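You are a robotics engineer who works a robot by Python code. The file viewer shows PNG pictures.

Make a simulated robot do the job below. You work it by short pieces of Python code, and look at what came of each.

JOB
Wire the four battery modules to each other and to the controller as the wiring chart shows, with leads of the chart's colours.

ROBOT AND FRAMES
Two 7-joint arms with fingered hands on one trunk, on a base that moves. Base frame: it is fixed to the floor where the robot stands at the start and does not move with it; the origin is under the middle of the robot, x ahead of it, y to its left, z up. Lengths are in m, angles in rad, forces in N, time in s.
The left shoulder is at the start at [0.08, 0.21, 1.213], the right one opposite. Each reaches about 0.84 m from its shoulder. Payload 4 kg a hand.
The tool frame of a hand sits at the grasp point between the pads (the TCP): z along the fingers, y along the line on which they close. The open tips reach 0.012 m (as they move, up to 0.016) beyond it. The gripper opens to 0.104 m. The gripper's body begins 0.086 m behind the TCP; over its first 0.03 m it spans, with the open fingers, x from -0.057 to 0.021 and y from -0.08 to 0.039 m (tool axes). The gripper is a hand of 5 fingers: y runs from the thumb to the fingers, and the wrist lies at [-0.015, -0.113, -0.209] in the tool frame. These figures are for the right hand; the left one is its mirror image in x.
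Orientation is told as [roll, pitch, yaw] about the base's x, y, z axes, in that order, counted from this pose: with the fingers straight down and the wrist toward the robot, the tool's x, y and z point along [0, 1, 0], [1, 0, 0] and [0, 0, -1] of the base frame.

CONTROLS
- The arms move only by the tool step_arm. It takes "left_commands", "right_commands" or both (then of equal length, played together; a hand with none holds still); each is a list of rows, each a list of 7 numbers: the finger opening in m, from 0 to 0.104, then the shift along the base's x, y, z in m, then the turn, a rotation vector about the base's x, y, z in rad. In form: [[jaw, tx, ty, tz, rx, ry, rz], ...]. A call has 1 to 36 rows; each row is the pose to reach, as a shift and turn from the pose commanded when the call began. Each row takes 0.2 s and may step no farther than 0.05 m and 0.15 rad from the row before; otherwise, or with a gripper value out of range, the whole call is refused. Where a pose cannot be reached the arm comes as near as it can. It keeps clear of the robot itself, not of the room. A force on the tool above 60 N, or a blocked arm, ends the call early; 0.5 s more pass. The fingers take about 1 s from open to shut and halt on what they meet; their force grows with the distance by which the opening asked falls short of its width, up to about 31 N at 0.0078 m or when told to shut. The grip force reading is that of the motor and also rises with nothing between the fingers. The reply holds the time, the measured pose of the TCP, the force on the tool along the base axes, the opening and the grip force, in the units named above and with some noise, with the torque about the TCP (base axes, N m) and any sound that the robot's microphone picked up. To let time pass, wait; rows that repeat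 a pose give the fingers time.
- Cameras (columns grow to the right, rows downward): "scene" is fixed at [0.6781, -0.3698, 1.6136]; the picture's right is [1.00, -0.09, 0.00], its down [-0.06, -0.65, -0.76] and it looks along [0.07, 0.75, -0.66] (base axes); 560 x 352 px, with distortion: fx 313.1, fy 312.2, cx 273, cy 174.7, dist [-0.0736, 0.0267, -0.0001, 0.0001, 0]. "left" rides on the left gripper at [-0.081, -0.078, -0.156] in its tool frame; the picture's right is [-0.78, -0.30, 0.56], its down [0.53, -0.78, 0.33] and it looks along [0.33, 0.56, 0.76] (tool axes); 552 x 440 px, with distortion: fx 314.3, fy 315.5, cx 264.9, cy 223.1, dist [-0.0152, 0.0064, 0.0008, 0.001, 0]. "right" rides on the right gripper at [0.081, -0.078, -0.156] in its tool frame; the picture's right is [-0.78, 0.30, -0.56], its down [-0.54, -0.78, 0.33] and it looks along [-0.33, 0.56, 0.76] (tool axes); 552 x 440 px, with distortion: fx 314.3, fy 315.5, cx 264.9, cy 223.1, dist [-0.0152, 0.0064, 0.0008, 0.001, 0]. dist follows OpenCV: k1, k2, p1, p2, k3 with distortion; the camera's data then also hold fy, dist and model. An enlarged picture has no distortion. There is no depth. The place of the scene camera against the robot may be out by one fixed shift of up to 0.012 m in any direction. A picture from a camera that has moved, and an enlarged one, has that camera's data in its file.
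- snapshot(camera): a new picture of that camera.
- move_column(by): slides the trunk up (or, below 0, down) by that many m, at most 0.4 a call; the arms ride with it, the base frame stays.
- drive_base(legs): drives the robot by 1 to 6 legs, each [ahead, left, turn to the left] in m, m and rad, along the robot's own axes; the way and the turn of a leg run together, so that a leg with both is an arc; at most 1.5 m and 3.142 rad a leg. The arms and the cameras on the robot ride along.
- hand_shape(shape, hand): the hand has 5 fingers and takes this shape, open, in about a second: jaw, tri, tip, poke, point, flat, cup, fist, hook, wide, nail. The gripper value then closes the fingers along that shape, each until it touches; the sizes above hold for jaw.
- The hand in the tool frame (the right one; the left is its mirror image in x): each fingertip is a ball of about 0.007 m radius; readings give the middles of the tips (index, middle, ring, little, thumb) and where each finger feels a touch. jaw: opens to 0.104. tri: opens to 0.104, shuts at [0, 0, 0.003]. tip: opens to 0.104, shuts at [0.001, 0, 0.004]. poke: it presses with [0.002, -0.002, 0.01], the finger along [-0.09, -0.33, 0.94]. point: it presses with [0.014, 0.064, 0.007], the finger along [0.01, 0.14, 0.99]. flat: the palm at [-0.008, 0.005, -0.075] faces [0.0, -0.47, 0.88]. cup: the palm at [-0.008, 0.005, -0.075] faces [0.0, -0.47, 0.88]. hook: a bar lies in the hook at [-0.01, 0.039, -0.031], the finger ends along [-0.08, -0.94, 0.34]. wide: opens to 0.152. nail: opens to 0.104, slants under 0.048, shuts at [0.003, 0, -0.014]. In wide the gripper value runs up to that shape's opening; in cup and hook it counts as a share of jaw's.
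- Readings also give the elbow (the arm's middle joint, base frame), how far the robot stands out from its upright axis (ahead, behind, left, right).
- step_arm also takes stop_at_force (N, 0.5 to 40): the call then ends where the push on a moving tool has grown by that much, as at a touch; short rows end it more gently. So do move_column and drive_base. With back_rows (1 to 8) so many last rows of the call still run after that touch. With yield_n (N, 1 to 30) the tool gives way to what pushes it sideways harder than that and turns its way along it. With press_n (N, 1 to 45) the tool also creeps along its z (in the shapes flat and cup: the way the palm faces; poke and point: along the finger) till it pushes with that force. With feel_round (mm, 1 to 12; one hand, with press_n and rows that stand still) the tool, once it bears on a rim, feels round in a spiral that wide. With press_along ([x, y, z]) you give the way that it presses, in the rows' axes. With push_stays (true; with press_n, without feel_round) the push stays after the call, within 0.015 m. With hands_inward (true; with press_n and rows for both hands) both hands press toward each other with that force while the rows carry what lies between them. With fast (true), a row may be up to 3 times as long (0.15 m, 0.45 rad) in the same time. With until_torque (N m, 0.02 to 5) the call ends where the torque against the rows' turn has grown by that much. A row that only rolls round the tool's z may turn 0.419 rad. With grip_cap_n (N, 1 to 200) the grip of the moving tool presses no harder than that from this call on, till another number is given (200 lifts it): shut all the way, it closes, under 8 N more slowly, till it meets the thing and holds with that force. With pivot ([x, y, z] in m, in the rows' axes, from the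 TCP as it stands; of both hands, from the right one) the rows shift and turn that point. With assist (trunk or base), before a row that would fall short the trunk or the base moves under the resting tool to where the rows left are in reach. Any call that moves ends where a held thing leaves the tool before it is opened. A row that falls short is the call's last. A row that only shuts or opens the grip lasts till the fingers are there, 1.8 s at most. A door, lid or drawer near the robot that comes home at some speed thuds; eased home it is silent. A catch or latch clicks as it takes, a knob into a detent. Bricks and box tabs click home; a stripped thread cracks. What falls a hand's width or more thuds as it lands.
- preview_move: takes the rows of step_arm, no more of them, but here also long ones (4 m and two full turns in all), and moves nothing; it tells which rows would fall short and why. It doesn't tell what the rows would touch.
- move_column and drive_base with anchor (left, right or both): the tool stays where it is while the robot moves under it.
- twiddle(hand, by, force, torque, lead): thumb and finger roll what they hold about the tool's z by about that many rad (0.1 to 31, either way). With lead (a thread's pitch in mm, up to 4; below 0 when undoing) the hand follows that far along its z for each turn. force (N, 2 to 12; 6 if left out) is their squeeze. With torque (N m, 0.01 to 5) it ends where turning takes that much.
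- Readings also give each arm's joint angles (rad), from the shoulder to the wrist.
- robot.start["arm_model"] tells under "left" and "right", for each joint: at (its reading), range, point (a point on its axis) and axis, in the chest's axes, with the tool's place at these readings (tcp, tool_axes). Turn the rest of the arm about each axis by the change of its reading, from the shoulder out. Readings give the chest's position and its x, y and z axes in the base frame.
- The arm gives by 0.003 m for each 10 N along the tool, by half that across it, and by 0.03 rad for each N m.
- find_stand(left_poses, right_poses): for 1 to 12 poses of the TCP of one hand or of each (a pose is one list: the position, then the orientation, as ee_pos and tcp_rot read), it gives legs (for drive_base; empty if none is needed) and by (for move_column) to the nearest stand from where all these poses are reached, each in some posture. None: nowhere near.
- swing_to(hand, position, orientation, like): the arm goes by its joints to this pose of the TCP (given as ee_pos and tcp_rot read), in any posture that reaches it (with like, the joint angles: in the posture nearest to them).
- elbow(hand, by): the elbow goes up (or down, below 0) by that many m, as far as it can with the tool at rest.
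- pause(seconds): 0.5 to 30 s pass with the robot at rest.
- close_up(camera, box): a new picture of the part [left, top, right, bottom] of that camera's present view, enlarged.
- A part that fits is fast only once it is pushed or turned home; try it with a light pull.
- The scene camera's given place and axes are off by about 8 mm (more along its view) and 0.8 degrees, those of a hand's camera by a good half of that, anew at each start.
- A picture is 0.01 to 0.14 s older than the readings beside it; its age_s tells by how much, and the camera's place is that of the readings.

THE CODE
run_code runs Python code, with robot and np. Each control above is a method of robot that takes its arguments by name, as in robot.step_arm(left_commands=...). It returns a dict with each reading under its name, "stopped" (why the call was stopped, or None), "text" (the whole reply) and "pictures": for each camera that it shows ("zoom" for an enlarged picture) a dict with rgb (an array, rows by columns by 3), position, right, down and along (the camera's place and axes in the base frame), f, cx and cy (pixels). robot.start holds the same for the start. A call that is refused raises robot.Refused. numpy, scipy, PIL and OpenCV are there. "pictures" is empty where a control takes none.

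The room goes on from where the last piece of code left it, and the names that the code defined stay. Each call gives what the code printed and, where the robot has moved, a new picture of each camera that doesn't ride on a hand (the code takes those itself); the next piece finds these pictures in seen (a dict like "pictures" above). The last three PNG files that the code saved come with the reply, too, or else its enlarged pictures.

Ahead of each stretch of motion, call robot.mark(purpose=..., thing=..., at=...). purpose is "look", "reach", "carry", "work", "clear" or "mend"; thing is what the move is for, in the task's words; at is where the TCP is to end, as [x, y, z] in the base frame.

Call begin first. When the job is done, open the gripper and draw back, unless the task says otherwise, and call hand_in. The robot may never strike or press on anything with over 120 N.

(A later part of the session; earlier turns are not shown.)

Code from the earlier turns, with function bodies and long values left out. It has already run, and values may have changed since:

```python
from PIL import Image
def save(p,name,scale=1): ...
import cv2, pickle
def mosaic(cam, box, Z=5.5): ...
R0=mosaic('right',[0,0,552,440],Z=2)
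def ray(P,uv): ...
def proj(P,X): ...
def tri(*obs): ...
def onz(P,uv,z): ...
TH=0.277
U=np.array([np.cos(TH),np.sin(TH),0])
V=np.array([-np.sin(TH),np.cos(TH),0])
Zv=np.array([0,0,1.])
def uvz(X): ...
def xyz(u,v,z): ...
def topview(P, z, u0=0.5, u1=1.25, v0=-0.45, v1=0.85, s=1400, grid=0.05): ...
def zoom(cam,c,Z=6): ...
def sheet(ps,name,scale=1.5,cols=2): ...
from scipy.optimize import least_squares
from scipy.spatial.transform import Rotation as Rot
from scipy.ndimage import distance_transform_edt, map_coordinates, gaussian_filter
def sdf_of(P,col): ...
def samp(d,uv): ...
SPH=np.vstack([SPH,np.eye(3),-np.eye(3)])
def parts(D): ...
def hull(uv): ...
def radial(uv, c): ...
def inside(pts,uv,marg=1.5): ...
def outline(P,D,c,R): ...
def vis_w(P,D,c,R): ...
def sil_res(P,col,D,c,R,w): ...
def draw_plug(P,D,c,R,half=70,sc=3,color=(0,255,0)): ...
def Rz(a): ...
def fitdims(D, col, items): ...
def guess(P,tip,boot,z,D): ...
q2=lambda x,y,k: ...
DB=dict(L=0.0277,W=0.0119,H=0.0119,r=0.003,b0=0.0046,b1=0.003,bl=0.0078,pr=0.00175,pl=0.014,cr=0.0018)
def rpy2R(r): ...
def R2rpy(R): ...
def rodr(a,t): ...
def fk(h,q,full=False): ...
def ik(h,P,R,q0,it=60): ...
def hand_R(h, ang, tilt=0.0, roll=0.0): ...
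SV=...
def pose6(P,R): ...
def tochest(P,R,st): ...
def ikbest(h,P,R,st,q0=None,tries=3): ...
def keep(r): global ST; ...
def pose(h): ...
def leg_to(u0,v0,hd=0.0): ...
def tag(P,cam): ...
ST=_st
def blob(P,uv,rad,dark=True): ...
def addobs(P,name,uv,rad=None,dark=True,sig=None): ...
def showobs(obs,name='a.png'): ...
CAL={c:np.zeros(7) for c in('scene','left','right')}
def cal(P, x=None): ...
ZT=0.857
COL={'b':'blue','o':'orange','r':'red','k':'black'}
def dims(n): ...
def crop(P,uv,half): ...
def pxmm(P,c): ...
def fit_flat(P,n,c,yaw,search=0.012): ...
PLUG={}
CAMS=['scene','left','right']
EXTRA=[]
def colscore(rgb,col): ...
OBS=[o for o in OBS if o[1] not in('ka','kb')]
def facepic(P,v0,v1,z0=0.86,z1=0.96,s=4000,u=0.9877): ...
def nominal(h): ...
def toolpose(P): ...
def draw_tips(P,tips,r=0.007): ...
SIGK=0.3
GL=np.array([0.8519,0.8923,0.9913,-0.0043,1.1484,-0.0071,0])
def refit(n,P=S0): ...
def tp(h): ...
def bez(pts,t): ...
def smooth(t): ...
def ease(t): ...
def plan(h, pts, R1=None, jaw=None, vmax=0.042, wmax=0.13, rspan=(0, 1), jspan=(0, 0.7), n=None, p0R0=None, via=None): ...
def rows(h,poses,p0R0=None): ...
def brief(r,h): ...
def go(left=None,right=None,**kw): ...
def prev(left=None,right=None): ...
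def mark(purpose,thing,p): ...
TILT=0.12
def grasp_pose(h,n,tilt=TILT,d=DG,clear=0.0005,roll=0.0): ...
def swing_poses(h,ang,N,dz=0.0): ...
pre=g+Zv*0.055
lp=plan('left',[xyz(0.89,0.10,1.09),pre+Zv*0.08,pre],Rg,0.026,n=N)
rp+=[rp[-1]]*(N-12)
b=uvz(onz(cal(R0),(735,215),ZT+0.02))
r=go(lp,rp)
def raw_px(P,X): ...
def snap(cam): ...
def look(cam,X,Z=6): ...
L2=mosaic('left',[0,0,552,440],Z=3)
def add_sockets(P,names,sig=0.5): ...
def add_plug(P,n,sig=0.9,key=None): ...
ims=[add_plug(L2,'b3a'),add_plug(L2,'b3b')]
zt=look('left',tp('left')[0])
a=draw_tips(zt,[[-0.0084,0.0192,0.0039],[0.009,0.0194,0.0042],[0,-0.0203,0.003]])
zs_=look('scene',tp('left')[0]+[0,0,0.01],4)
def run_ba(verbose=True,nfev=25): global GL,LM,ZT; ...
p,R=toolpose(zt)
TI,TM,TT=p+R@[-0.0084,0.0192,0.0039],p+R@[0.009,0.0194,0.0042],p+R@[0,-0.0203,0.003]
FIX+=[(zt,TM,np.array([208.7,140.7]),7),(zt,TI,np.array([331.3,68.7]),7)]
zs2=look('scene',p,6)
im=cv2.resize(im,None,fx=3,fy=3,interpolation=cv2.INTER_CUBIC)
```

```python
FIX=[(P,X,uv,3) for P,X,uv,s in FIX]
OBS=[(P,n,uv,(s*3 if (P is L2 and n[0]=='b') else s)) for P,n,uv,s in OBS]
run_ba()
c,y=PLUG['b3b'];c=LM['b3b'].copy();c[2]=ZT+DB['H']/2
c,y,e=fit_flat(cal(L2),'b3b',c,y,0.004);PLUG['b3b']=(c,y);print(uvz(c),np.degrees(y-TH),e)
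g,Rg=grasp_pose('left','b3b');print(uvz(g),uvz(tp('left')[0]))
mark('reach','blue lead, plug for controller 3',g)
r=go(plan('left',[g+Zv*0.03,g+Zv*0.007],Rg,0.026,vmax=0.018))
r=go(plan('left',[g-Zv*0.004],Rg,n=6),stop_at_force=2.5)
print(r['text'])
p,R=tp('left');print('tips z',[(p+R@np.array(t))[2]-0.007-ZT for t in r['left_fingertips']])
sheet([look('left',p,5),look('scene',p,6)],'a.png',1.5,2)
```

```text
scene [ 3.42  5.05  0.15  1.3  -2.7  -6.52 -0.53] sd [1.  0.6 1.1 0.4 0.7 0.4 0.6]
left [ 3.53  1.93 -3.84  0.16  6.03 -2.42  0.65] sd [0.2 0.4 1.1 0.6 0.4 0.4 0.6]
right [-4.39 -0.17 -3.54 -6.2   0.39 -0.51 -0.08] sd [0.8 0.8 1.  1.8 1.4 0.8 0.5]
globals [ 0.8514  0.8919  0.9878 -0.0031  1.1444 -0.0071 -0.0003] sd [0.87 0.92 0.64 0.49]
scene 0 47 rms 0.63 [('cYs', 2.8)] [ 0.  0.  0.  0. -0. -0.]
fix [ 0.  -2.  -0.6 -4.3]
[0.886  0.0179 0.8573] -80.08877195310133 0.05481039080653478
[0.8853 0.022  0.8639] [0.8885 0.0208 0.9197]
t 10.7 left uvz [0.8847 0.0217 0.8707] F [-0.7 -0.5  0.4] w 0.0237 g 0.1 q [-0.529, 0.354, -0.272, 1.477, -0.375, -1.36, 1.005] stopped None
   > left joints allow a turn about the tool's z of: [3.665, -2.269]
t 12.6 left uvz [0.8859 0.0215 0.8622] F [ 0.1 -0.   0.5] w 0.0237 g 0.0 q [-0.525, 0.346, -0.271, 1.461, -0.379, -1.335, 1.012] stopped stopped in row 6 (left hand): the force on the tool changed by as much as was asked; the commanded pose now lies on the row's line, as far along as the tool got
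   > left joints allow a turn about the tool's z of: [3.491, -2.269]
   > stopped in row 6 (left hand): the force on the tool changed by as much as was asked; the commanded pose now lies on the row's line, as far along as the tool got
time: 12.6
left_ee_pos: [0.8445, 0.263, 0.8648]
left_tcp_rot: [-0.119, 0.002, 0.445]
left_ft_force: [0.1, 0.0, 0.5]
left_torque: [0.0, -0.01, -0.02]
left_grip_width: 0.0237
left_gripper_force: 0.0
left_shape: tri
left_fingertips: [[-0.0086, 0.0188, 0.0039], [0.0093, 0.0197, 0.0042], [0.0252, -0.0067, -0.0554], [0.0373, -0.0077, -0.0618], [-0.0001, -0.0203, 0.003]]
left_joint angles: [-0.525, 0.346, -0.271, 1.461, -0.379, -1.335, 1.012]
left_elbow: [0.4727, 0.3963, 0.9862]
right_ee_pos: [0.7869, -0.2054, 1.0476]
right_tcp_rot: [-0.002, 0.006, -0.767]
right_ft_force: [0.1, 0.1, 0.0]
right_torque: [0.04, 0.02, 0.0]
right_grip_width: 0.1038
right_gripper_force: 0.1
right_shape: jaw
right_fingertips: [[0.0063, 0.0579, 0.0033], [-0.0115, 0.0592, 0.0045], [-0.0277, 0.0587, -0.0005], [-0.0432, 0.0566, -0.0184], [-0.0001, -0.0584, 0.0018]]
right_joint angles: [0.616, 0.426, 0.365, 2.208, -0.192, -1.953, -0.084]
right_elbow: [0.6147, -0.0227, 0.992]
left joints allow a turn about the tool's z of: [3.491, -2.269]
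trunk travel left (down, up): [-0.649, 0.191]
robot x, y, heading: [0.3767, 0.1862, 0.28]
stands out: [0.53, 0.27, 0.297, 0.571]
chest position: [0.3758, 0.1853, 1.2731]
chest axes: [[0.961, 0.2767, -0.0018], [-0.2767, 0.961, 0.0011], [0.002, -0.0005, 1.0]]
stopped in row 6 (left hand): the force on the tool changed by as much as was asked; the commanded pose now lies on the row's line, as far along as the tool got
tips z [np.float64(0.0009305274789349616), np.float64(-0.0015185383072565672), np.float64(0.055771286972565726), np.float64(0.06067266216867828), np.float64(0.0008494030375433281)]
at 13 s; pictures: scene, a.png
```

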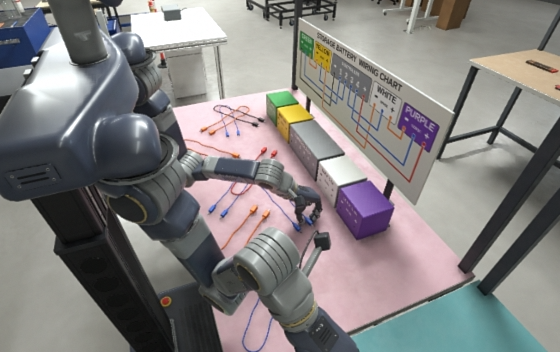

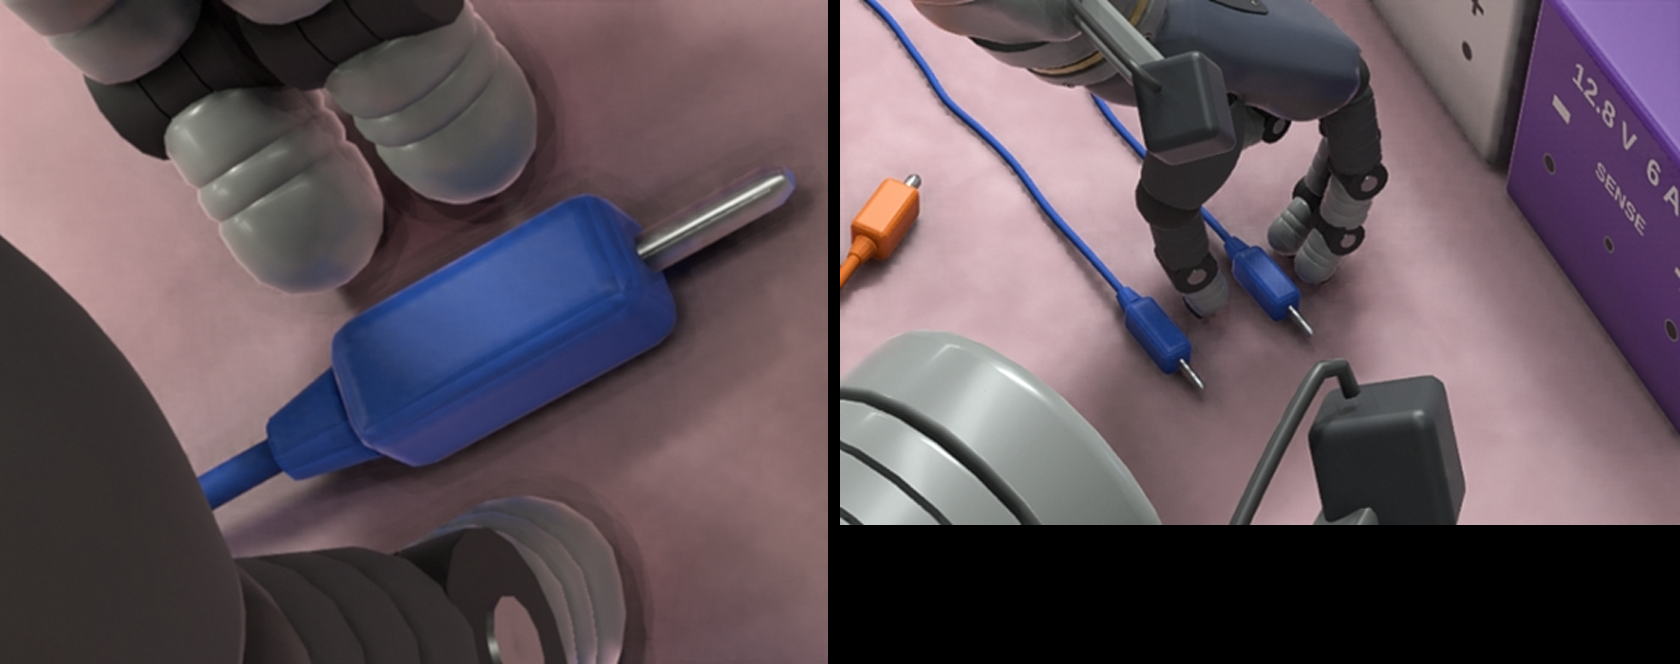

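```python
ZTOUCH=0.8622
p,R=tp('left');mark('reach','blue lead, plug for controller 3',p)
r=go([(0.0,p+Zv*0.0003,R)],grip_cap_n=20)
print(r['left_fingertips'],[ (k,v) for k,v in r.items() if 'touch' in k])
A=look('left',p,5);B=look('scene',p,6)
sheet([A,B],'a.png',1.5,2)
```

```text
t 14.1 left uvz [0.8842 0.0212 0.8633] F [-0.7  0.1 -0.7] w 0.007 g 19.9 q [-0.527, 0.344, -0.272, 1.463, -0.379, -1.337, 1.014] stopped None
   > left_touch: [[-0.0092, 0.0066, 0.0038], [0.0089, 0.0063, 0.004], -, -, [0.0001, -0.0048, 0.0029]]
   > left joints allow a turn about the tool's z of: [3.491, -2.269]
[[-0.0092, 0.01, 0.0042], [0.0095, 0.0109, 0.0042], [0.0251, -0.0067, -0.0616], [0.0363, -0.008, -0.0679], [0.0005, -0.01, 0.003]] [('left_touch', [[-0.0092, 0.0066, 0.0038], [0.0089, 0.0063, 0.004], None, None, [0.0001, -0.0048, 0.0029]])]
at 14 s; pictures: scene, a.png
```

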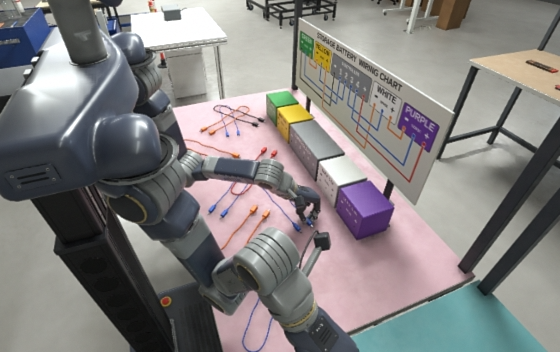

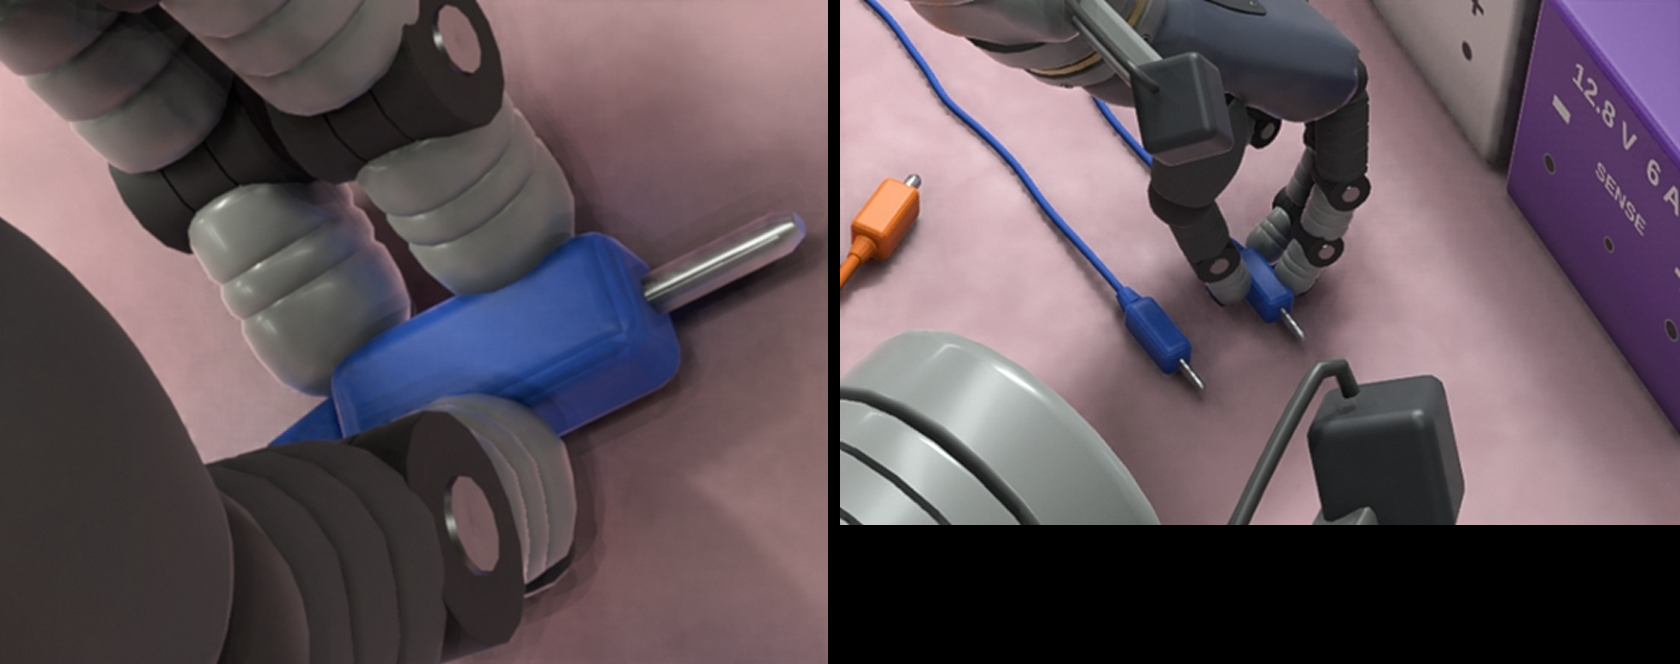

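```python
def hull_pts(uv,step):
    h=hull(uv);e=np.roll(h,-1,0)-h;l=np.linalg.norm(e,axis=1);s=np.r_[0,np.cumsum(l)]
    t=np.arange(0,s[-1],step);i=np.searchsorted(s,t,'right')-1
    p=h[i]+e[i]*((t-s[i])/l[i])[:,None];n=np.c_[e[i,1],-e[i,0]]/l[i][:,None]
    if ((p-h.mean(0))*n).sum()<0:n=-n
    return p,n
def prof(img,p,n,ts):
    q=p[:,None,:]+n[:,None,:]*ts[None,:,None]
    return np.stack([map_coordinates(img[...,c],[q[...,1],q[...,0]],order=1,mode='nearest') for c in range(3)],-1)
def isplug(c,col):
    R,G,B=c[...,0]+8,c[...,1]+8,c[...,2]+8
    if col=='blue': return (B-R)/(B+R)>0.12
    if col=='orange': return (R-B)/(R+B)>0.27
    if col=='red': return (R-G)/(R+G)>0.24
    return (np.maximum(np.maximum(R,G),B)<125)&(R-G<14)
def ispink(c):
    R,G,B=c[...,0]+8,c[...,1]+8,c[...,2]+8
    return ((R-G)/(R+G)>0.035)&((R-G)/(R+G)<0.2)&((R-B)/(R+B)<0.2)&((R-B)/(R+B)>-0.02)&(R>60)
def edges(P,D,col,c,R,rad_mm,occ=None,anybg=False):
    # returns per part: measured edge points and normals
    k=pxmm(P,c);img=P.setdefault('flt',cv2.GaussianBlur(P['rgb'].astype(np.float32),(0,0),max(0.5,k*0.1)))
    pr=[proj(P,p@R.T+c) for p in parts(D)];H,W=img.shape[:2];out=[]
    ts=np.arange(-rad_mm*k-1,rad_mm*k+1.01,0.25);m=max(2.0,0.45*k)
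    for pi in (0,2):
        p,n=hull_pts(pr[pi],max(1.0,k*0.6))
        ok=(p[:,0]>6)&(p[:,1]>6)&(p[:,0]<W-6)&(p[:,1]<H-6)
        for j in ((1,2,3) if pi==0 else (0,)): ok&=~inside(p,pr[j],0.5*k+1)
        if occ is not None:
            for o in occ: ok&=~inside(p,proj(P,o),0)
        p,n=p[ok],n[ok]
        if len(p)==0: out.append((p,n));continue
        a=prof(img,p,n,ts-m);b=prof(img,p,n,ts+m);gr=np.linalg.norm(prof(img,p,n,ts+0.6)-prof(img,p,n,ts-0.6),axis=-1)
        if pi==0: good=isplug(a,col)&~isplug(b,col)&(ispink(b)|anybg)
        else:
            b2=prof(img,p,n,ts+2*m);b3=prof(img,p,n,ts+3*m)
            good=(np.linalg.norm(b-b2,axis=-1)<0.35*np.linalg.norm(a-b,axis=-1)+2)&(np.linalg.norm(b2-b3,axis=-1)<14)&(ispink(b)&ispink(b3)|anybg)&(np.linalg.norm(a-b,axis=-1)>12)
        sc=np.where(good,gr*np.exp(-0.5*(ts/(rad_mm*k+1))**2),0);j=sc.argmax(1);ok=sc.max(1)>2.0
        out.append(((p+n*ts[j][:,None])[ok],n[ok]))
    return out
def fit6(views,n,c0,R0,sp=(.003,.0007,.003),sr=(.12,.15,.06),rads=(2.0,1.2,0.7,0.5),pts=(),prior=None):
    # views: (picture, occluders, anybg); pts: (picture, uv, 'tip') by hand; priors in the plug's axes
    D=dims(n);col=COL[n[0]];x=np.zeros(6);pp=parts(D);cp,Rp=prior or (c0,R0)
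    un=lambda x:(c0+R0@x[:3],R0@Rot.from_rotvec(x[3:]).as_matrix())
    for rad in rads:
        c,R=un(x);E=[(P,edges(P,D,col,c,R,rad,occ,ab),pxmm(P,c)) for P,occ,ab in views]
        def f(x):
            c,R=un(x);res=[Rp.T@(c-cp)/sp,Rot.from_matrix(Rp.T@R).as_rotvec()/sr]
            for P,e,k in E:
                for (q,nn),pi in zip(e,(0,2)):
                    if len(q): res.append(((proj(P,pp[pi]@R.T+c)@nn.T).max(0)-(q*nn).sum(1))/(0.3*k+0.6))
            for P,uv,s in pts: res.append((proj(P,c+R[:,0]*(D['L']/2+D['pl']-D['pr']))-uv)/s)
            return np.concatenate(res)
        s=least_squares(f,x,loss='soft_l1',f_scale=0.7,x_scale=[.001]*3+[.03]*3,max_nfev=15);x=s.x
    c,R=un(x);C=np.linalg.inv(s.jac.T@s.jac);L=D['L']/2+D['pl']
    J=np.c_[np.eye(3),np.array([[0,0,0],[0,0,L],[0,-L,0]])];sd=np.sqrt(np.diag(J@C@J.T))
    return c,R,dict(E=E,rms=float(np.sqrt(np.mean(s.fun[6:]**2))),sd=sd*1e3,n=[[len(q) for q,_ in e] for P,e,k in E])
def draw_fit(P,n,c,R,E=None,mm=30,size=440):
    D=dims(n);k=pxmm(P,c);sc=size/(2*mm*k);cc=proj(P,c+R[:,0]*0.005);o=cc-mm*k
    im=cv2.warpAffine(P['rgb'],np.array([[sc,0,-o[0]*sc],[0,sc,-o[1]*sc]]),(size,size),flags=cv2.INTER_CUBIC)
    for p in (parts(D)[0],parts(D)[2]):
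        h=(hull(proj(P,p@R.T+c))-o)*sc;cv2.polylines(im,[np.round(h*16).astype(np.int32)],True,(0,255,0),1,cv2.LINE_AA,4)
    if E:
        for q,_ in E:
            for a in (q-o)*sc: cv2.circle(im,(int(round(a[0])),int(round(a[1]))),1,(255,255,0),-1)
    return im
def tip_of(n,c,R): D=dims(n);return c+R[:,0]*(D['L']/2+D['pl'])
def angs(R):
    x=R[:,0];return np.degrees([np.arctan2(x@V,x@U),np.arcsin(x[2]),np.arcsin(R[2,1])]).round(1)
Ac,Bc=cal(A),cal(B);c0,y0=PLUG['b3b'];p,R=tp('left')
c0=c0+R[:,1]*((p-c0)@R[:,1]+0.0005)
for vs in ([(Ac,None,False)],[(Bc,None,False)],[(Ac,None,False),(Bc,None,False)]):
    c,Rp,I=fit6(vs,'b3b',c0,Rz(y0));print(uvz(c),uvz(tip_of('b3b',c,Rp)),angs(Rp),R.T@(c-p),I['rms'],I['sd'],I['n'])
sheet([draw_fit(P,'b3b',c,Rp,e) for P,e,k in I['E']],'a.png',1.2,2)
```

```text
[0.8846 0.0175 0.8535] [ 0.8899 -0.0099  0.8544] [-79.2   2.   -2.2] [-0.0026 -0.0002  0.0101] 0.7900915596733481 [0.6932 1.639  3.3291] [[16, 27]]
[0.8845 0.0206 0.8529] [ 0.8875 -0.007   0.8555] [-83.6   5.4   0.5] [0.0005 0.0002 0.0103] 0.5803347546124061 [1.254  1.2513 2.1407] [[14, 19]]
[0.8821 0.0153 0.8586] [ 0.8855 -0.012   0.8631] [-82.8   9.2 -10.1] [-0.0049 -0.0031  0.0052] 1.0222339064259998 [0.2723 0.4769 0.768 ] [[27, 27], [16, 22]]
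at 14 s; pictures: a.png
```

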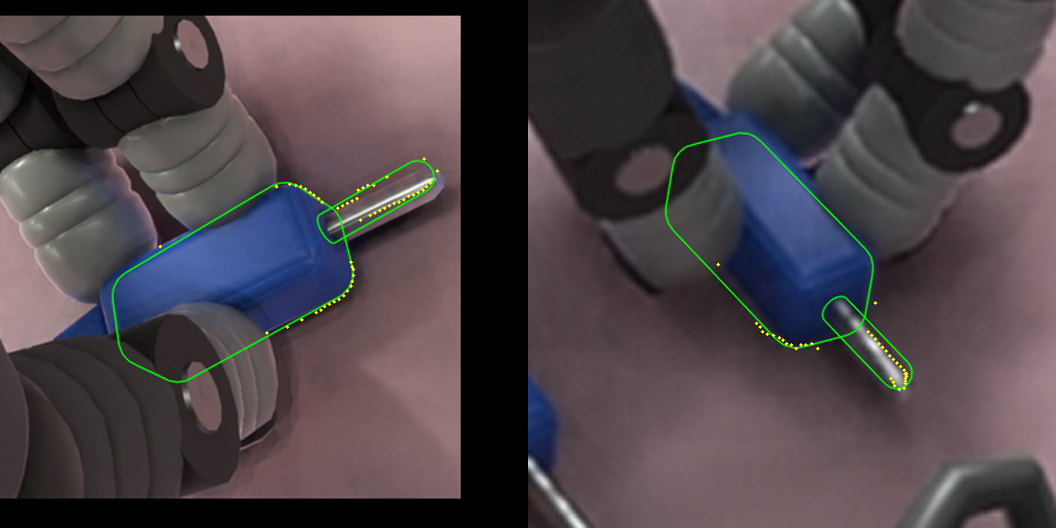

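```python
def pin_meas(P,D,c,R,rad_mm):
    img=P.setdefault('flt',cv2.GaussianBlur(P['rgb'].astype(np.float32),(0,0),max(0.5,pxmm(P,c)*0.1)))
    k=pxmm(P,c);H,W=img.shape[:2];ax=R[:,0];body=proj(P,parts(D)[0]@R.T+c)
    a=proj(P,c+ax*D['L']/2);b=proj(P,c+ax*(D['L']/2+D['pl']-D['pr']));L=np.linalg.norm(b-a);e=(b-a)/L;n=np.array([-e[1],e[0]])
    w=D['pr']*1e3*k;band=max(2.0,0.9*k);st=0.25;ts=np.arange(-(w+rad_mm*k+band+1),w+rad_mm*k+band+1,st);out=[]
    ss=np.arange(0,L,0.5);pts=a+ss[:,None]*e
    free=~inside(pts,body,0.7*k+1)&~inside(pts+n*(w+band),body,1)&~inside(pts-n*(w+band),body,1)&(pts[:,0]>3)&(pts[:,1]>3)&(pts[:,0]<W-3)&(pts[:,1]<H-3)
    ss=ss[free];offs=[]
    if len(ss)>=4:
        for seg in np.array_split(ss,min(4,max(1,int(len(ss)*0.5/(1.8*k))))):
            p=prof(img,a+seg[:,None]*e,np.tile(n,(len(seg),1)),ts).mean(0);best=(0,None)
            for t0 in np.arange(-rad_mm*k,rad_mm*k+.01,0.25):
                x=ts-t0;o=(np.abs(x)>w+0.6+0.08*k)&(np.abs(x)<w+0.6+band);i=np.abs(x)<w
                A_=np.c_[np.ones(len(x)),x];cf=np.linalg.lstsq(A_[o],p[o],rcond=None)[0];d=np.linalg.norm(p-A_@cf,axis=1)
                g=np.linalg.norm(np.gradient(p,axis=0),axis=1)/st*max(1,0.25*k)
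                sc=np.tanh(d[i]/12).mean()-1.5*np.tanh(d[o]/6).mean()+0.25*(np.tanh(np.interp(-w,x,g)/8)+np.tanh(np.interp(w,x,g)/8))
                if sc>best[0]: best=(sc,t0)
            if best[0]>0.45: out.append((a+seg.mean()*e+n*best[1],n));offs.append(best[1])
    tipq=None
    if offs:
        tt=np.arange(-(rad_mm*k+2*band),rad_mm*k+2*band,0.25);e0=b+e*w+n*offs[-1]
        if 3<e0[0]<W-3 and 3<e0[1]<H-3:
            lat=np.linspace(-0.35*w,0.35*w,5);p=prof(img,e0+lat[:,None]*n,np.tile(e,(5,1)),tt);best=(0,None)
            for t0 in np.arange(-rad_mm*k,rad_mm*k+.01,0.25):
                x=tt-t0;o=(x>0.6+0.08*k)&(x<0.6+1.3*band);i=(x<0)&(x>-band)
                d=np.linalg.norm(p-p[:,o].mean(1,keepdims=True),axis=-1).mean(0);g=np.linalg.norm(np.gradient(p,axis=1),axis=-1).mean(0)/0.25*max(1,0.25*k)
                sc=np.tanh(d[i]/12).mean()-1.5*np.tanh(d[o]/6).mean()+0.4*np.tanh(np.interp(0,x,g)/10)
                if sc>best[0]: best=(sc,t0)
            if best[0]>0.4: tipq=(e0+e*best[1],e)
    return out,tipq
def body_edges(P,D,col,c,R,rad_mm,occ):
    k=pxmm(P,c);img=P.setdefault('flt',cv2.GaussianBlur(P['rgb'].astype(np.float32),(0,0),max(0.5,k*0.1)))
    pr=[proj(P,p@R.T+c) for p in parts(D)];H,W=img.shape[:2];out=[]
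    ts=np.arange(-rad_mm*k-1,rad_mm*k+1.01,0.25);m=max(1.5,0.35*k)
    for pi in (0,1):
        p,n=hull_pts(pr[pi],max(1.0,k*0.7))
        ok=(p[:,0]>6)&(p[:,1]>6)&(p[:,0]<W-6)&(p[:,1]<H-6)
        for j in ((1,2,3) if pi==0 else (0,3)): ok&=~inside(p,pr[j],0.5*k+1)
        for o in (occ or []): ok&=~inside(p,proj(P,o),0)
        p,n=p[ok],n[ok]
        if len(p)==0: out.append((p,n));continue
        a=prof(img,p,n,ts-m);b=prof(img,p,n,ts+m);gr=np.linalg.norm(prof(img,p,n,ts+0.6)-prof(img,p,n,ts-0.6),axis=-1)
        good=isplug(a,col)&~isplug(b,col)
        sc=np.where(good,gr*np.exp(-0.5*(ts/(rad_mm*k+1))**2),0);j=sc.argmax(1);ok=sc.max(1)>2.0
        out.append(((p+n*ts[j][:,None])[ok],n[ok]))
    return out
def finger_occ(h,P,c,pR=None):
    # the parts of the fingers that lie before the plug as this camera sees it
    p,R=pR or tp(h);T=np.array(ST[h+'_fingertips']);occ=[];d=P['position']-c;d/=np.linalg.norm(d)
    for i,up,r0 in ((0,[0,0.016,-0.022],0.0078),(1,[0,0.016,-0.022],0.0078),(4,[0,-0.014,-0.024],0.0085)):
        t_=p+R@T[i];side=np.sign(T[i][1])*(R[:,1]@d)
        if side>-0.15: occ.append(np.vstack([t_+SPH*r0,t_+R@np.array(up)+SPH*(r0+0.004)]))
    return occ
def fit6(views,n,c0,R0,sp=(.003,.0007,.002),sr=(.12,.15,.05),rads=(2.5,1.5,0.9,0.6),pts=(),prior=None,D=None):
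    D=D or dims(n);col=COL[n[0]];x=np.zeros(6);pp=parts(D);cp,Rp=prior or (c0,R0)
    un=lambda x:(c0+R0@x[:3],R0@Rot.from_rotvec(x[3:]).as_matrix())
    for rad in rads:
        c,R=un(x);E=[(P,body_edges(P,D,col,c,R,rad,occ),pin_meas(P,D,c,R,max(rad,1.2)) if usepin else ([],None),pxmm(P,c)) for P,occ,usepin in views]
        def f(x):
            c,R=un(x);res=[Rp.T@(c-cp)/sp,Rot.from_matrix(Rp.T@R).as_rotvec()/sr]
            for P,e,(mid,tq),k in E:
                for (q,nn),pi in zip(e,(0,1)):
                    if len(q): res.append(((proj(P,pp[pi]@R.T+c)@nn.T).max(0)-(q*nn).sum(1))/((0.4*k+0.7)*(1+pi)))
                a,b=proj(P,np.array([c,c+R[:,0]*0.02]));nn=np.array([a[1]-b[1],b[0]-a[0]]);nn/=np.linalg.norm(nn)
                for q,_ in mid: res.append([(q-a)@nn/(0.12*k+0.35)])
                if tq: res.append([((proj(P,pp[2]@R.T+c)@tq[1]).max()-tq[0]@tq[1])/(0.2*k+0.6)])
            for P,uv,s in pts: res.append((proj(P,c+R[:,0]*(D['L']/2+D['pl']-D['pr']))-uv)/s)
            return np.concatenate(res)
        s=least_squares(f,x,loss='soft_l1',f_scale=0.8,x_scale=[.001]*3+[.03]*3,max_nfev=15);x=s.x
    c,R=un(x);C=np.linalg.inv(s.jac.T@s.jac);L=D['L']/2+D['pl']
    J=np.c_[np.eye(3),np.array([[0,0,0],[0,0,L],[0,-L,0]])];sd=np.sqrt(np.diag(J@C@J.T))
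    return c,R,dict(E=E,rms=round(float(np.sqrt(np.mean(s.fun[6:]**2))),2),sd=(sd*1e3).round(1),n=[[len(q) for q,_ in e]+[len(m[0]),m[1] is not None] for P,e,m,k in E])
def draw_fit(P,n,c,R,e=None,m=None,mm=28,size=480,marks=()):
    D=dims(n);k=pxmm(P,c);sc=size/(2*mm*k);cc=proj(P,c+R[:,0]*0.006);o=cc-mm*k
    im=cv2.warpAffine(P['rgb'],np.array([[sc,0,-o[0]*sc],[0,sc,-o[1]*sc]]),(size,size),flags=cv2.INTER_CUBIC)
    for p in (parts(D)[0],parts(D)[2]):
        h=(hull(proj(P,p@R.T+c))-o)*sc;cv2.polylines(im,[np.round(h*16).astype(np.int32)],True,(0,255,0),1,cv2.LINE_AA,4)
    pt=lambda a,col,r:cv2.circle(im,tuple(int(round(b)) for b in (a-o)*sc),r,col,-1)
    for q,_ in (e or []):
        for a in q: pt(a,(255,255,0),1)
    if m:
        for q,_ in m[0]+([m[1]] if m[1] else []): pt(q,(255,0,0),2)
    for X in marks: pt(proj(P,X),(0,255,255),2)
    return im
oa,ob=finger_occ('left',Ac,c0),finger_occ('left',Bc,c0)
for vs in ([(Ac,oa,True)],[(Bc,ob,True)],[(Ac,oa,True),(Bc,ob,True)]):
    c,Rp,I=fit6(vs,'b3b',c0,Rz(y0));print(uvz(c),uvz(tip_of('b3b',c,Rp)),angs(Rp),R.T@(c-p),I['rms'],I['sd'],I['n'])
sheet([draw_fit(P,'b3b',c,Rp,e,m) for P,e,m,k in I['E']],'a.png',1.2,2)
```

```text
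[0.8849 0.0187 0.8497] [ 0.8926 -0.0075  0.8551] [-73.5  11.3   4.7] [-0.001   0.0003  0.0138] 1.44 [0.6 1.9 3.8] [[36, 0, 4, False]]
[0.8845 0.0193 0.8552] [ 0.8886 -0.0083  0.8554] [-81.5   0.4  -2.1] [-0.001   0.      0.0082] 0.46 [1.2 1.2 2.1] [[59, 1, 4, True]]
[0.8812 0.0147 0.8615] [ 0.8851 -0.0129  0.8621] [-81.8   1.3   0.1] [-0.0057 -0.0041  0.0025] 0.66 [0.3 0.5 1. ] [[62, 2, 4, True], [56, 0, 4, True]]
at 14 s; pictures: a.png
```

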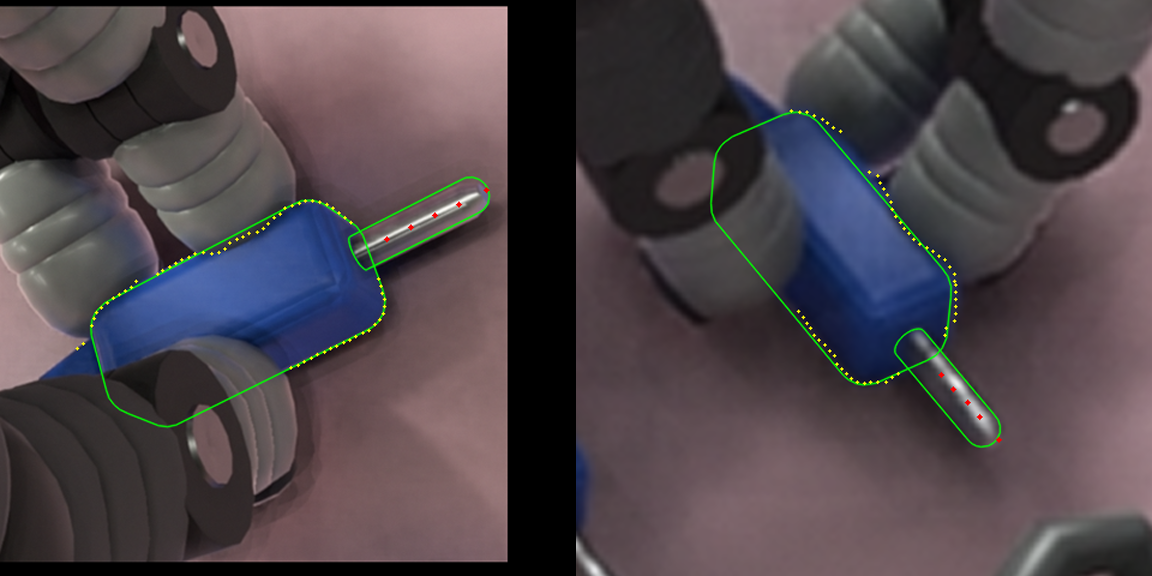

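```python
def inview(P,X,m=15):
    uv=raw_px(P,X);H,W=P['rgb'].shape[:2];return (X-P['position'])@P['along']>0.02 and m<uv[0]<W-m and m<uv[1]<H-m
Ls=snap('left');ims=[]
for n in ('P+','Ps','P-'):
    if inview(Ls,LM[n]):
        P=look('left',LM[n],4);add_sockets(P,[n],0.8)
P=look('left',LM['b3a'],4);PLUG['b3a']=(LM['b3a'].copy(),PLUG['b3a'][1]);ims.append(add_plug(P,'b3a',2.5))
c_,y_,e_=fit_flat(Bc,'b3a',*PLUG['b3a'],search=0.004);print('scene now',(c_-LM['b3a'])*1e3)
run_ba()
Ac,Bc=cal(A),cal(B)
c,Rp,I=fit6([(Ac,oa,True),(Bc,ob,True)],'b3b',c0,Rz(y0));print(uvz(c),uvz(tip_of('b3b',c,Rp)),angs(Rp),R.T@(c-p),I['rms'],I['sd'],I['n'])
print(uvz(LM['b3b']),ZT)
```

```text
P+ [ 8.7 -0.9] Ps [ 7.7 -0.9] P- [ 6.5 -1. ] b3a [-0.5428 -1.6916  0.    ] 0.2 0.05
scene now [ 0.1735 -0.2263  0.    ]
scene [ 3.67  4.65 -2.83  0.81 -2.42 -6.12 -0.34] sd [0.9 0.6 1.1 0.4 0.6 0.4 0.5]
left [ 3.2   1.2  -4.77  1.23  7.65 -2.57 -0.29] sd [0.2 0.3 1.1 0.6 0.4 0.3 0.5]
right [-2.98  0.89 -4.11 -5.07  1.75  0.25 -0.04] sd [0.7 0.8 0.9 1.8 1.4 0.8 0.5]
globals [ 0.8522  0.8928  0.988  -0.0028  1.145  -0.0062 -0.0001] sd [0.86 0.91 0.54 0.43]
left 5 1 rms 2.68 [('b3a', 3.8)] [-0.16  0.02  0.06 -0.03 -0.07 -0.01]
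fix [ 0.2  0.5 -0.6 -1.6]
[0.8826 0.0149 0.86  ] [ 0.8865 -0.0126  0.8602] [-81.9   0.5  -0.4] [-0.0055 -0.0027  0.0039] 0.53 [0.2 0.4 0.9] [[63, 6, 4, True], [59, 1, 4, True]]
[0.886  0.0163 0.8583] 0.8522380388616032
at 14 s; pictures: 191_zoom.png, 193_zoom.png, 195_zoom.png
```

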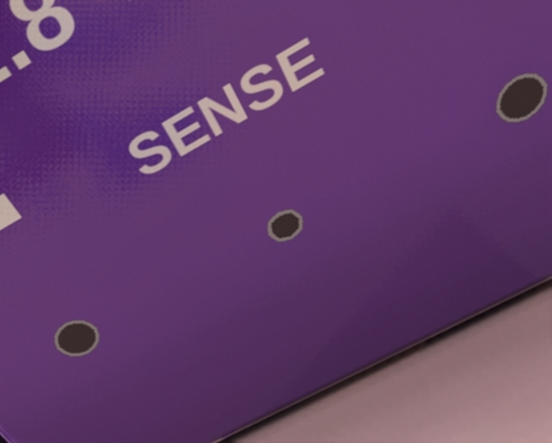

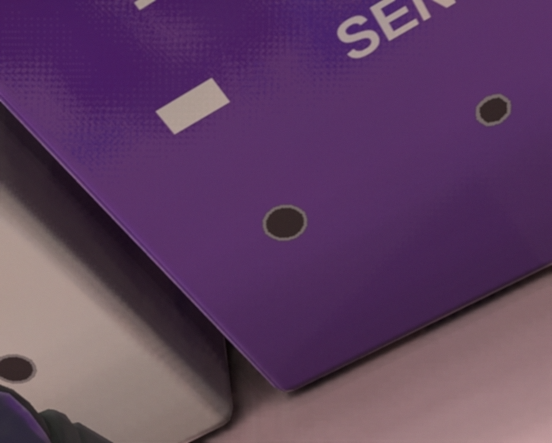

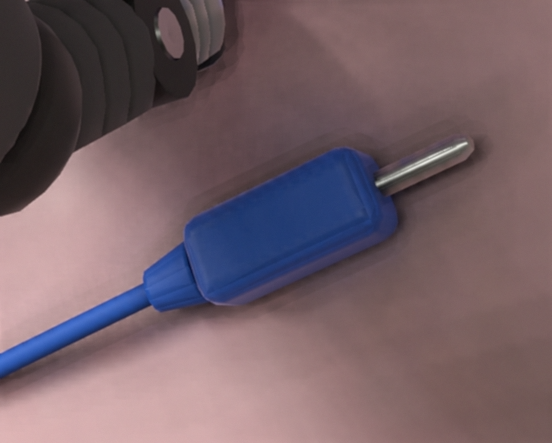

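```python
HELD={}
def set_held(h,n,c,Rp,pR=None):
    p,R=pR or tp(h);HELD[h]=dict(n=n,c=R.T@(c-p),R=R.T@Rp)
def held_now(h):
    p,R=tp(h);H=HELD[h];return p+R@H['c'],R@H['R']
def axis_in(): a=U-GL[3]*V;return a/np.linalg.norm(a)
def insert_pose(h,s,gap,keepR=None):
    # tool pose that puts the pin tip 'gap' before socket s, the pin along the socket
    H=HELD[h];D=dims(H['n']);a=axis_in()
    R=hand_R(h,np.arctan2(a@V,a@U),H.get('tilt',TILT)) if keepR is None else keepR
    x=R@H['R'][:,0];w=np.cross(x,a);R=Rot.from_rotvec(w/max(np.linalg.norm(w),1e-9)*np.arcsin(np.linalg.norm(w))).as_matrix()@R
    tipT=H['c']+H['R'][:,0]*(D['L']/2+D['pl'])
    return LM[s]-a*gap-R@tipT,R
def measure(h,s=None,scene=True,size=440,**kw):
    H=HELD[h];n=H['n'];c0,R0=held_now(h);pR=tp(h);ctr=c0+R0[:,0]*0.008
    vs=[]
    for cam,Z in ((h,5),('scene',6)):
        if cam=='scene' and not scene: continue
        P=cal(look(cam,ctr,Z));vs.append((P,finger_occ(h,P,c0,pR),True))
    c,Rp,I=fit6(vs,n,c0,R0,**kw);t_=tip_of(n,c,Rp)
    print('in hand',pR[1].T@(c-pR[0]),'moved',((R0.T@(c-c0))*1e3).round(1),'angles',angs(Rp),'rms',I['rms'],'sd',I['sd'],I['n'])
    if s: print('tip - socket (uvz, mm)',(uvz(t_-LM[s])*1e3).round(1))
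    global MEAS;MEAS=dict(c=c,R=Rp,vs=vs,I=I,pR=pR,c0=c0,R0=R0)
    sheet([draw_fit(P,n,c,Rp,e,m,mm=30 if P['cam']!='scene' else 38,size=size,marks=[LM[s]] if s else ()) for P,e,m,k in I['E']],'a.png',1,2)
    return c,Rp
def accept(h): set_held(h,HELD[h]['n'],MEAS['c'],MEAS['R'],MEAS['pR'])
p,R=tp('left');cc=np.array([c[0],c[1],ZT+0.0065]);cc=p+R@np.array([-0.0045,-0.001,(R.T@(cc-p))[2]])
set_held('left','b3b',cc,Rz(PLUG['b3b'][1]));print(HELD)
pi_,Ri=insert_pose('left','C3',0.022);print(uvz(pi_))
lp=plan('left',[p+Zv*0.09,xyz(0.87,0.2,0.96),pi_-U*0.04+Zv*0.01,pi_],Ri,0.0,vmax=0.032,rspan=(0.1,0.9));print(len(lp))
print(np.array([uvz(a[1]) for a in lp]).round(3).tolist());prev(lp)
mark('carry','blue lead, plug to controller 3',pi_)
r=go(lp)
measure('left','C3')
```

```text
{'left': {'n': 'b3b', 'c': array([-0.0045, -0.001 ,  0.0052]), 'R': array([[-0.9932,  0.0003, -0.1166],
       [ 0.0005,  1.    , -0.0016],
       [ 0.1166, -0.0016, -0.9932]])}}
[0.9322 0.2837 0.8974]
18
[[0.884, 0.022, 0.871], [0.884, 0.025, 0.883], [0.883, 0.032, 0.895], [0.883, 0.043, 0.908], [0.882, 0.06, 0.918], [0.882, 0.079, 0.926], [0.881, 0.101, 0.932], [0.882, 0.124, 0.935], [0.882, 0.147, 0.936], [0.884, 0.171, 0.935], [0.886, 0.194, 0.933], [0.89, 0.216, 0.929], [0.894, 0.235, 0.923], [0.9, 0.253, 0.917], [0.907, 0.267, 0.911], [0.915, 0.277, 0.905], [0.925, 0.283, 0.9], [0.932, 0.284, 0.897]]
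every row is in reach
left fingertips at the last pose, as now bent (base frame): [[0.825, 0.541, 0.894], [0.808, 0.537, 0.892], [0.79, 0.513, 0.955], [0.779, 0.509, 0.959], [0.822, 0.519, 0.894]]
t 18.6 left uvz [0.9338 0.2849 0.8974] F [ 0.1 -0.3 -0.3] w 0.0074 g 20.2 q [-0.314, 0.531, 0.04, 1.311, -0.709, -1.855, 1.691] stopped None
   > left_touch: [[-0.0075, 0.0075, 0.0047], [0.0082, 0.0066, 0.0026], -, -, [-0.0002, -0.005, 0.0033]]
   > left joints allow a turn about the tool's z of: [5.061, -1.745]
in hand [-0.0054 -0.0021  0.0038] moved [ 0.7 -1.1  1.5] angles [-0.6  3.1  0.1] rms 0.49 sd [0.2 0.3 0.6] [[65, 4, 4, True], [4, 11, 4, True]]
tip - socket (uvz, mm) [-19.7  -0.3   3. ]
at 19 s; pictures: scene, a.png
```

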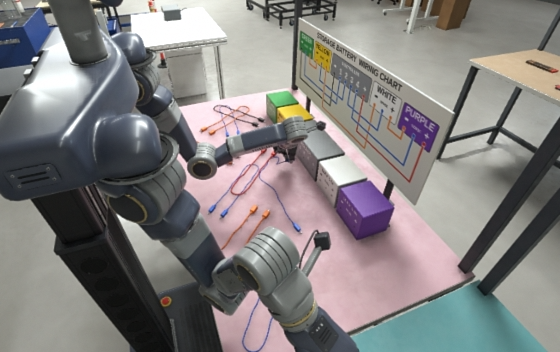

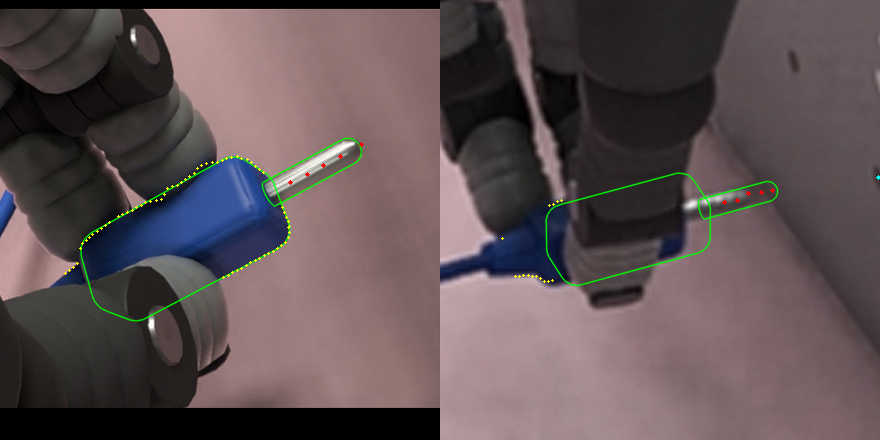

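```python
L3=mosaic('left',[0,0,552,440],Z=2);L3['cam']='left'
im=L3['rgb'].copy();Q=cal(L3)
for n,X in LM.items():
    if (X-Q['position'])@Q['along']>0.02:
        a=proj(Q,X)
        if 0<a[0]<1100 and 0<a[1]<880: cv2.circle(im,(int(a[0]),int(a[1])),3,(0,255,0),-1);cv2.putText(im,n,(int(a[0])+4,int(a[1])),0,0.5,(255,255,0),1)
Image.fromarray(im).save('l3.png')
Bs=MEAS['vs'][1][0];im=cv2.resize(Bs['rgb'],None,fx=2,fy=2,interpolation=cv2.INTER_CUBIC)
p,R=tp('left')
for i in (0,1,4):
    h=(hull(proj(Bs,p+R@np.array(ST['left_fingertips'][i])+SPH*0.007))+0.5)*2-0.5;cv2.polylines(im,[np.round(h*16).astype(np.int32)],True,(0,255,0),1,cv2.LINE_AA,4)
Image.fromarray(im).save('a.png')
```

```text
at 19 s; pictures: l3.png, a.png
```

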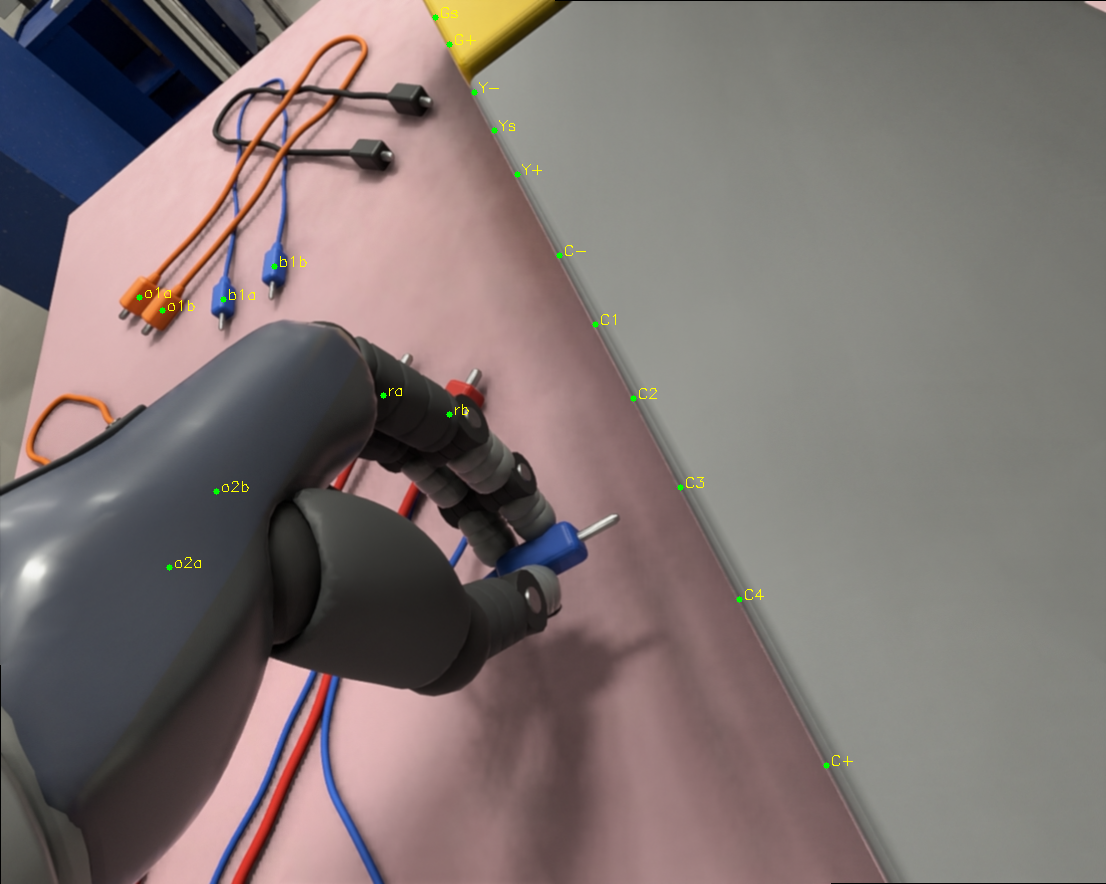

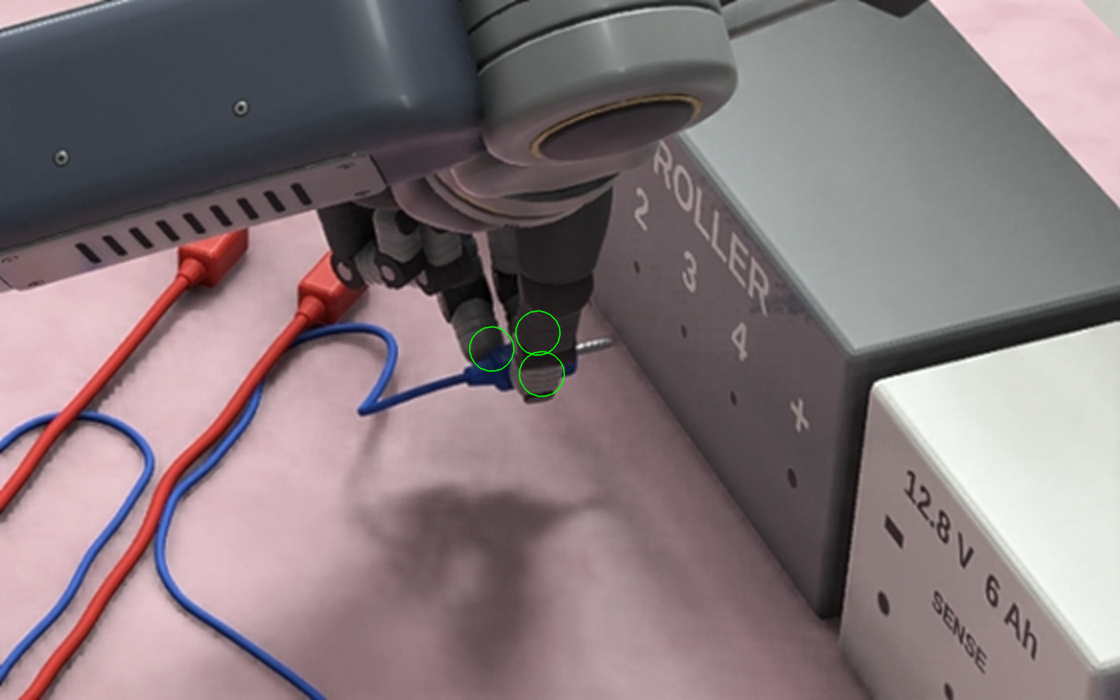

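```python
for n in ('b1a','b1b'): PLUG[n]=(LM[n].copy(),PLUG[n][1])
P=look('left',(LM['b1a']+LM['b1b'])/2,6);ims=[add_plug(P,'b1a',1.5),add_plug(P,'b1b',1.5)]
sheet(ims,'b.png',0.8,2)
run_ba()
measure('left','C3',rads=(4,2.5,1.5,0.9,0.6),size=600)
```

```text
b1a [ 0.0549 -1.6585  0.    ] 1.1 0.04
b1b [ 0.2488 -1.8     0.    ] -0.1 0.04
scene [ 3.3   4.8  -3.43  0.8  -1.79 -6.58 -0.27] sd [0.7 0.5 0.8 0.4 0.5 0.4 0.5]
left [ 3.48  0.9  -5.19  1.73  7.43 -2.73 -0.09] sd [0.2 0.2 0.7 0.4 0.3 0.3 0.4]
right [-2.43  0.91 -4.15 -5.24  1.99  0.23 -0.05] sd [0.6 0.8 0.6 1.8 1.3 0.8 0.5]
globals [ 0.8524  0.8931  0.9881 -0.0028  1.145  -0.0062 -0.0001] sd [0.6  0.64 0.32 0.4 ]
left 5 1 rms 2.67 [('b3a', 3.8)] [-0.08  0.02  0.07 -0.03 -0.04 -0.  ]
fix [-0.4  1.6 -1.4 -0.5]
in hand [-0.0056 -0.0018  0.0042] moved [ 1.  -0.8  1.1] angles [-0.5  3.  -0.2] rms 0.45 sd [0.2 0.4 0.6] [[66, 5, 4, True], [5, 11, 4, True]]
tip - socket (uvz, mm) [-19.5   0.7   2.3]
at 19 s; pictures: b.png, a.png
```

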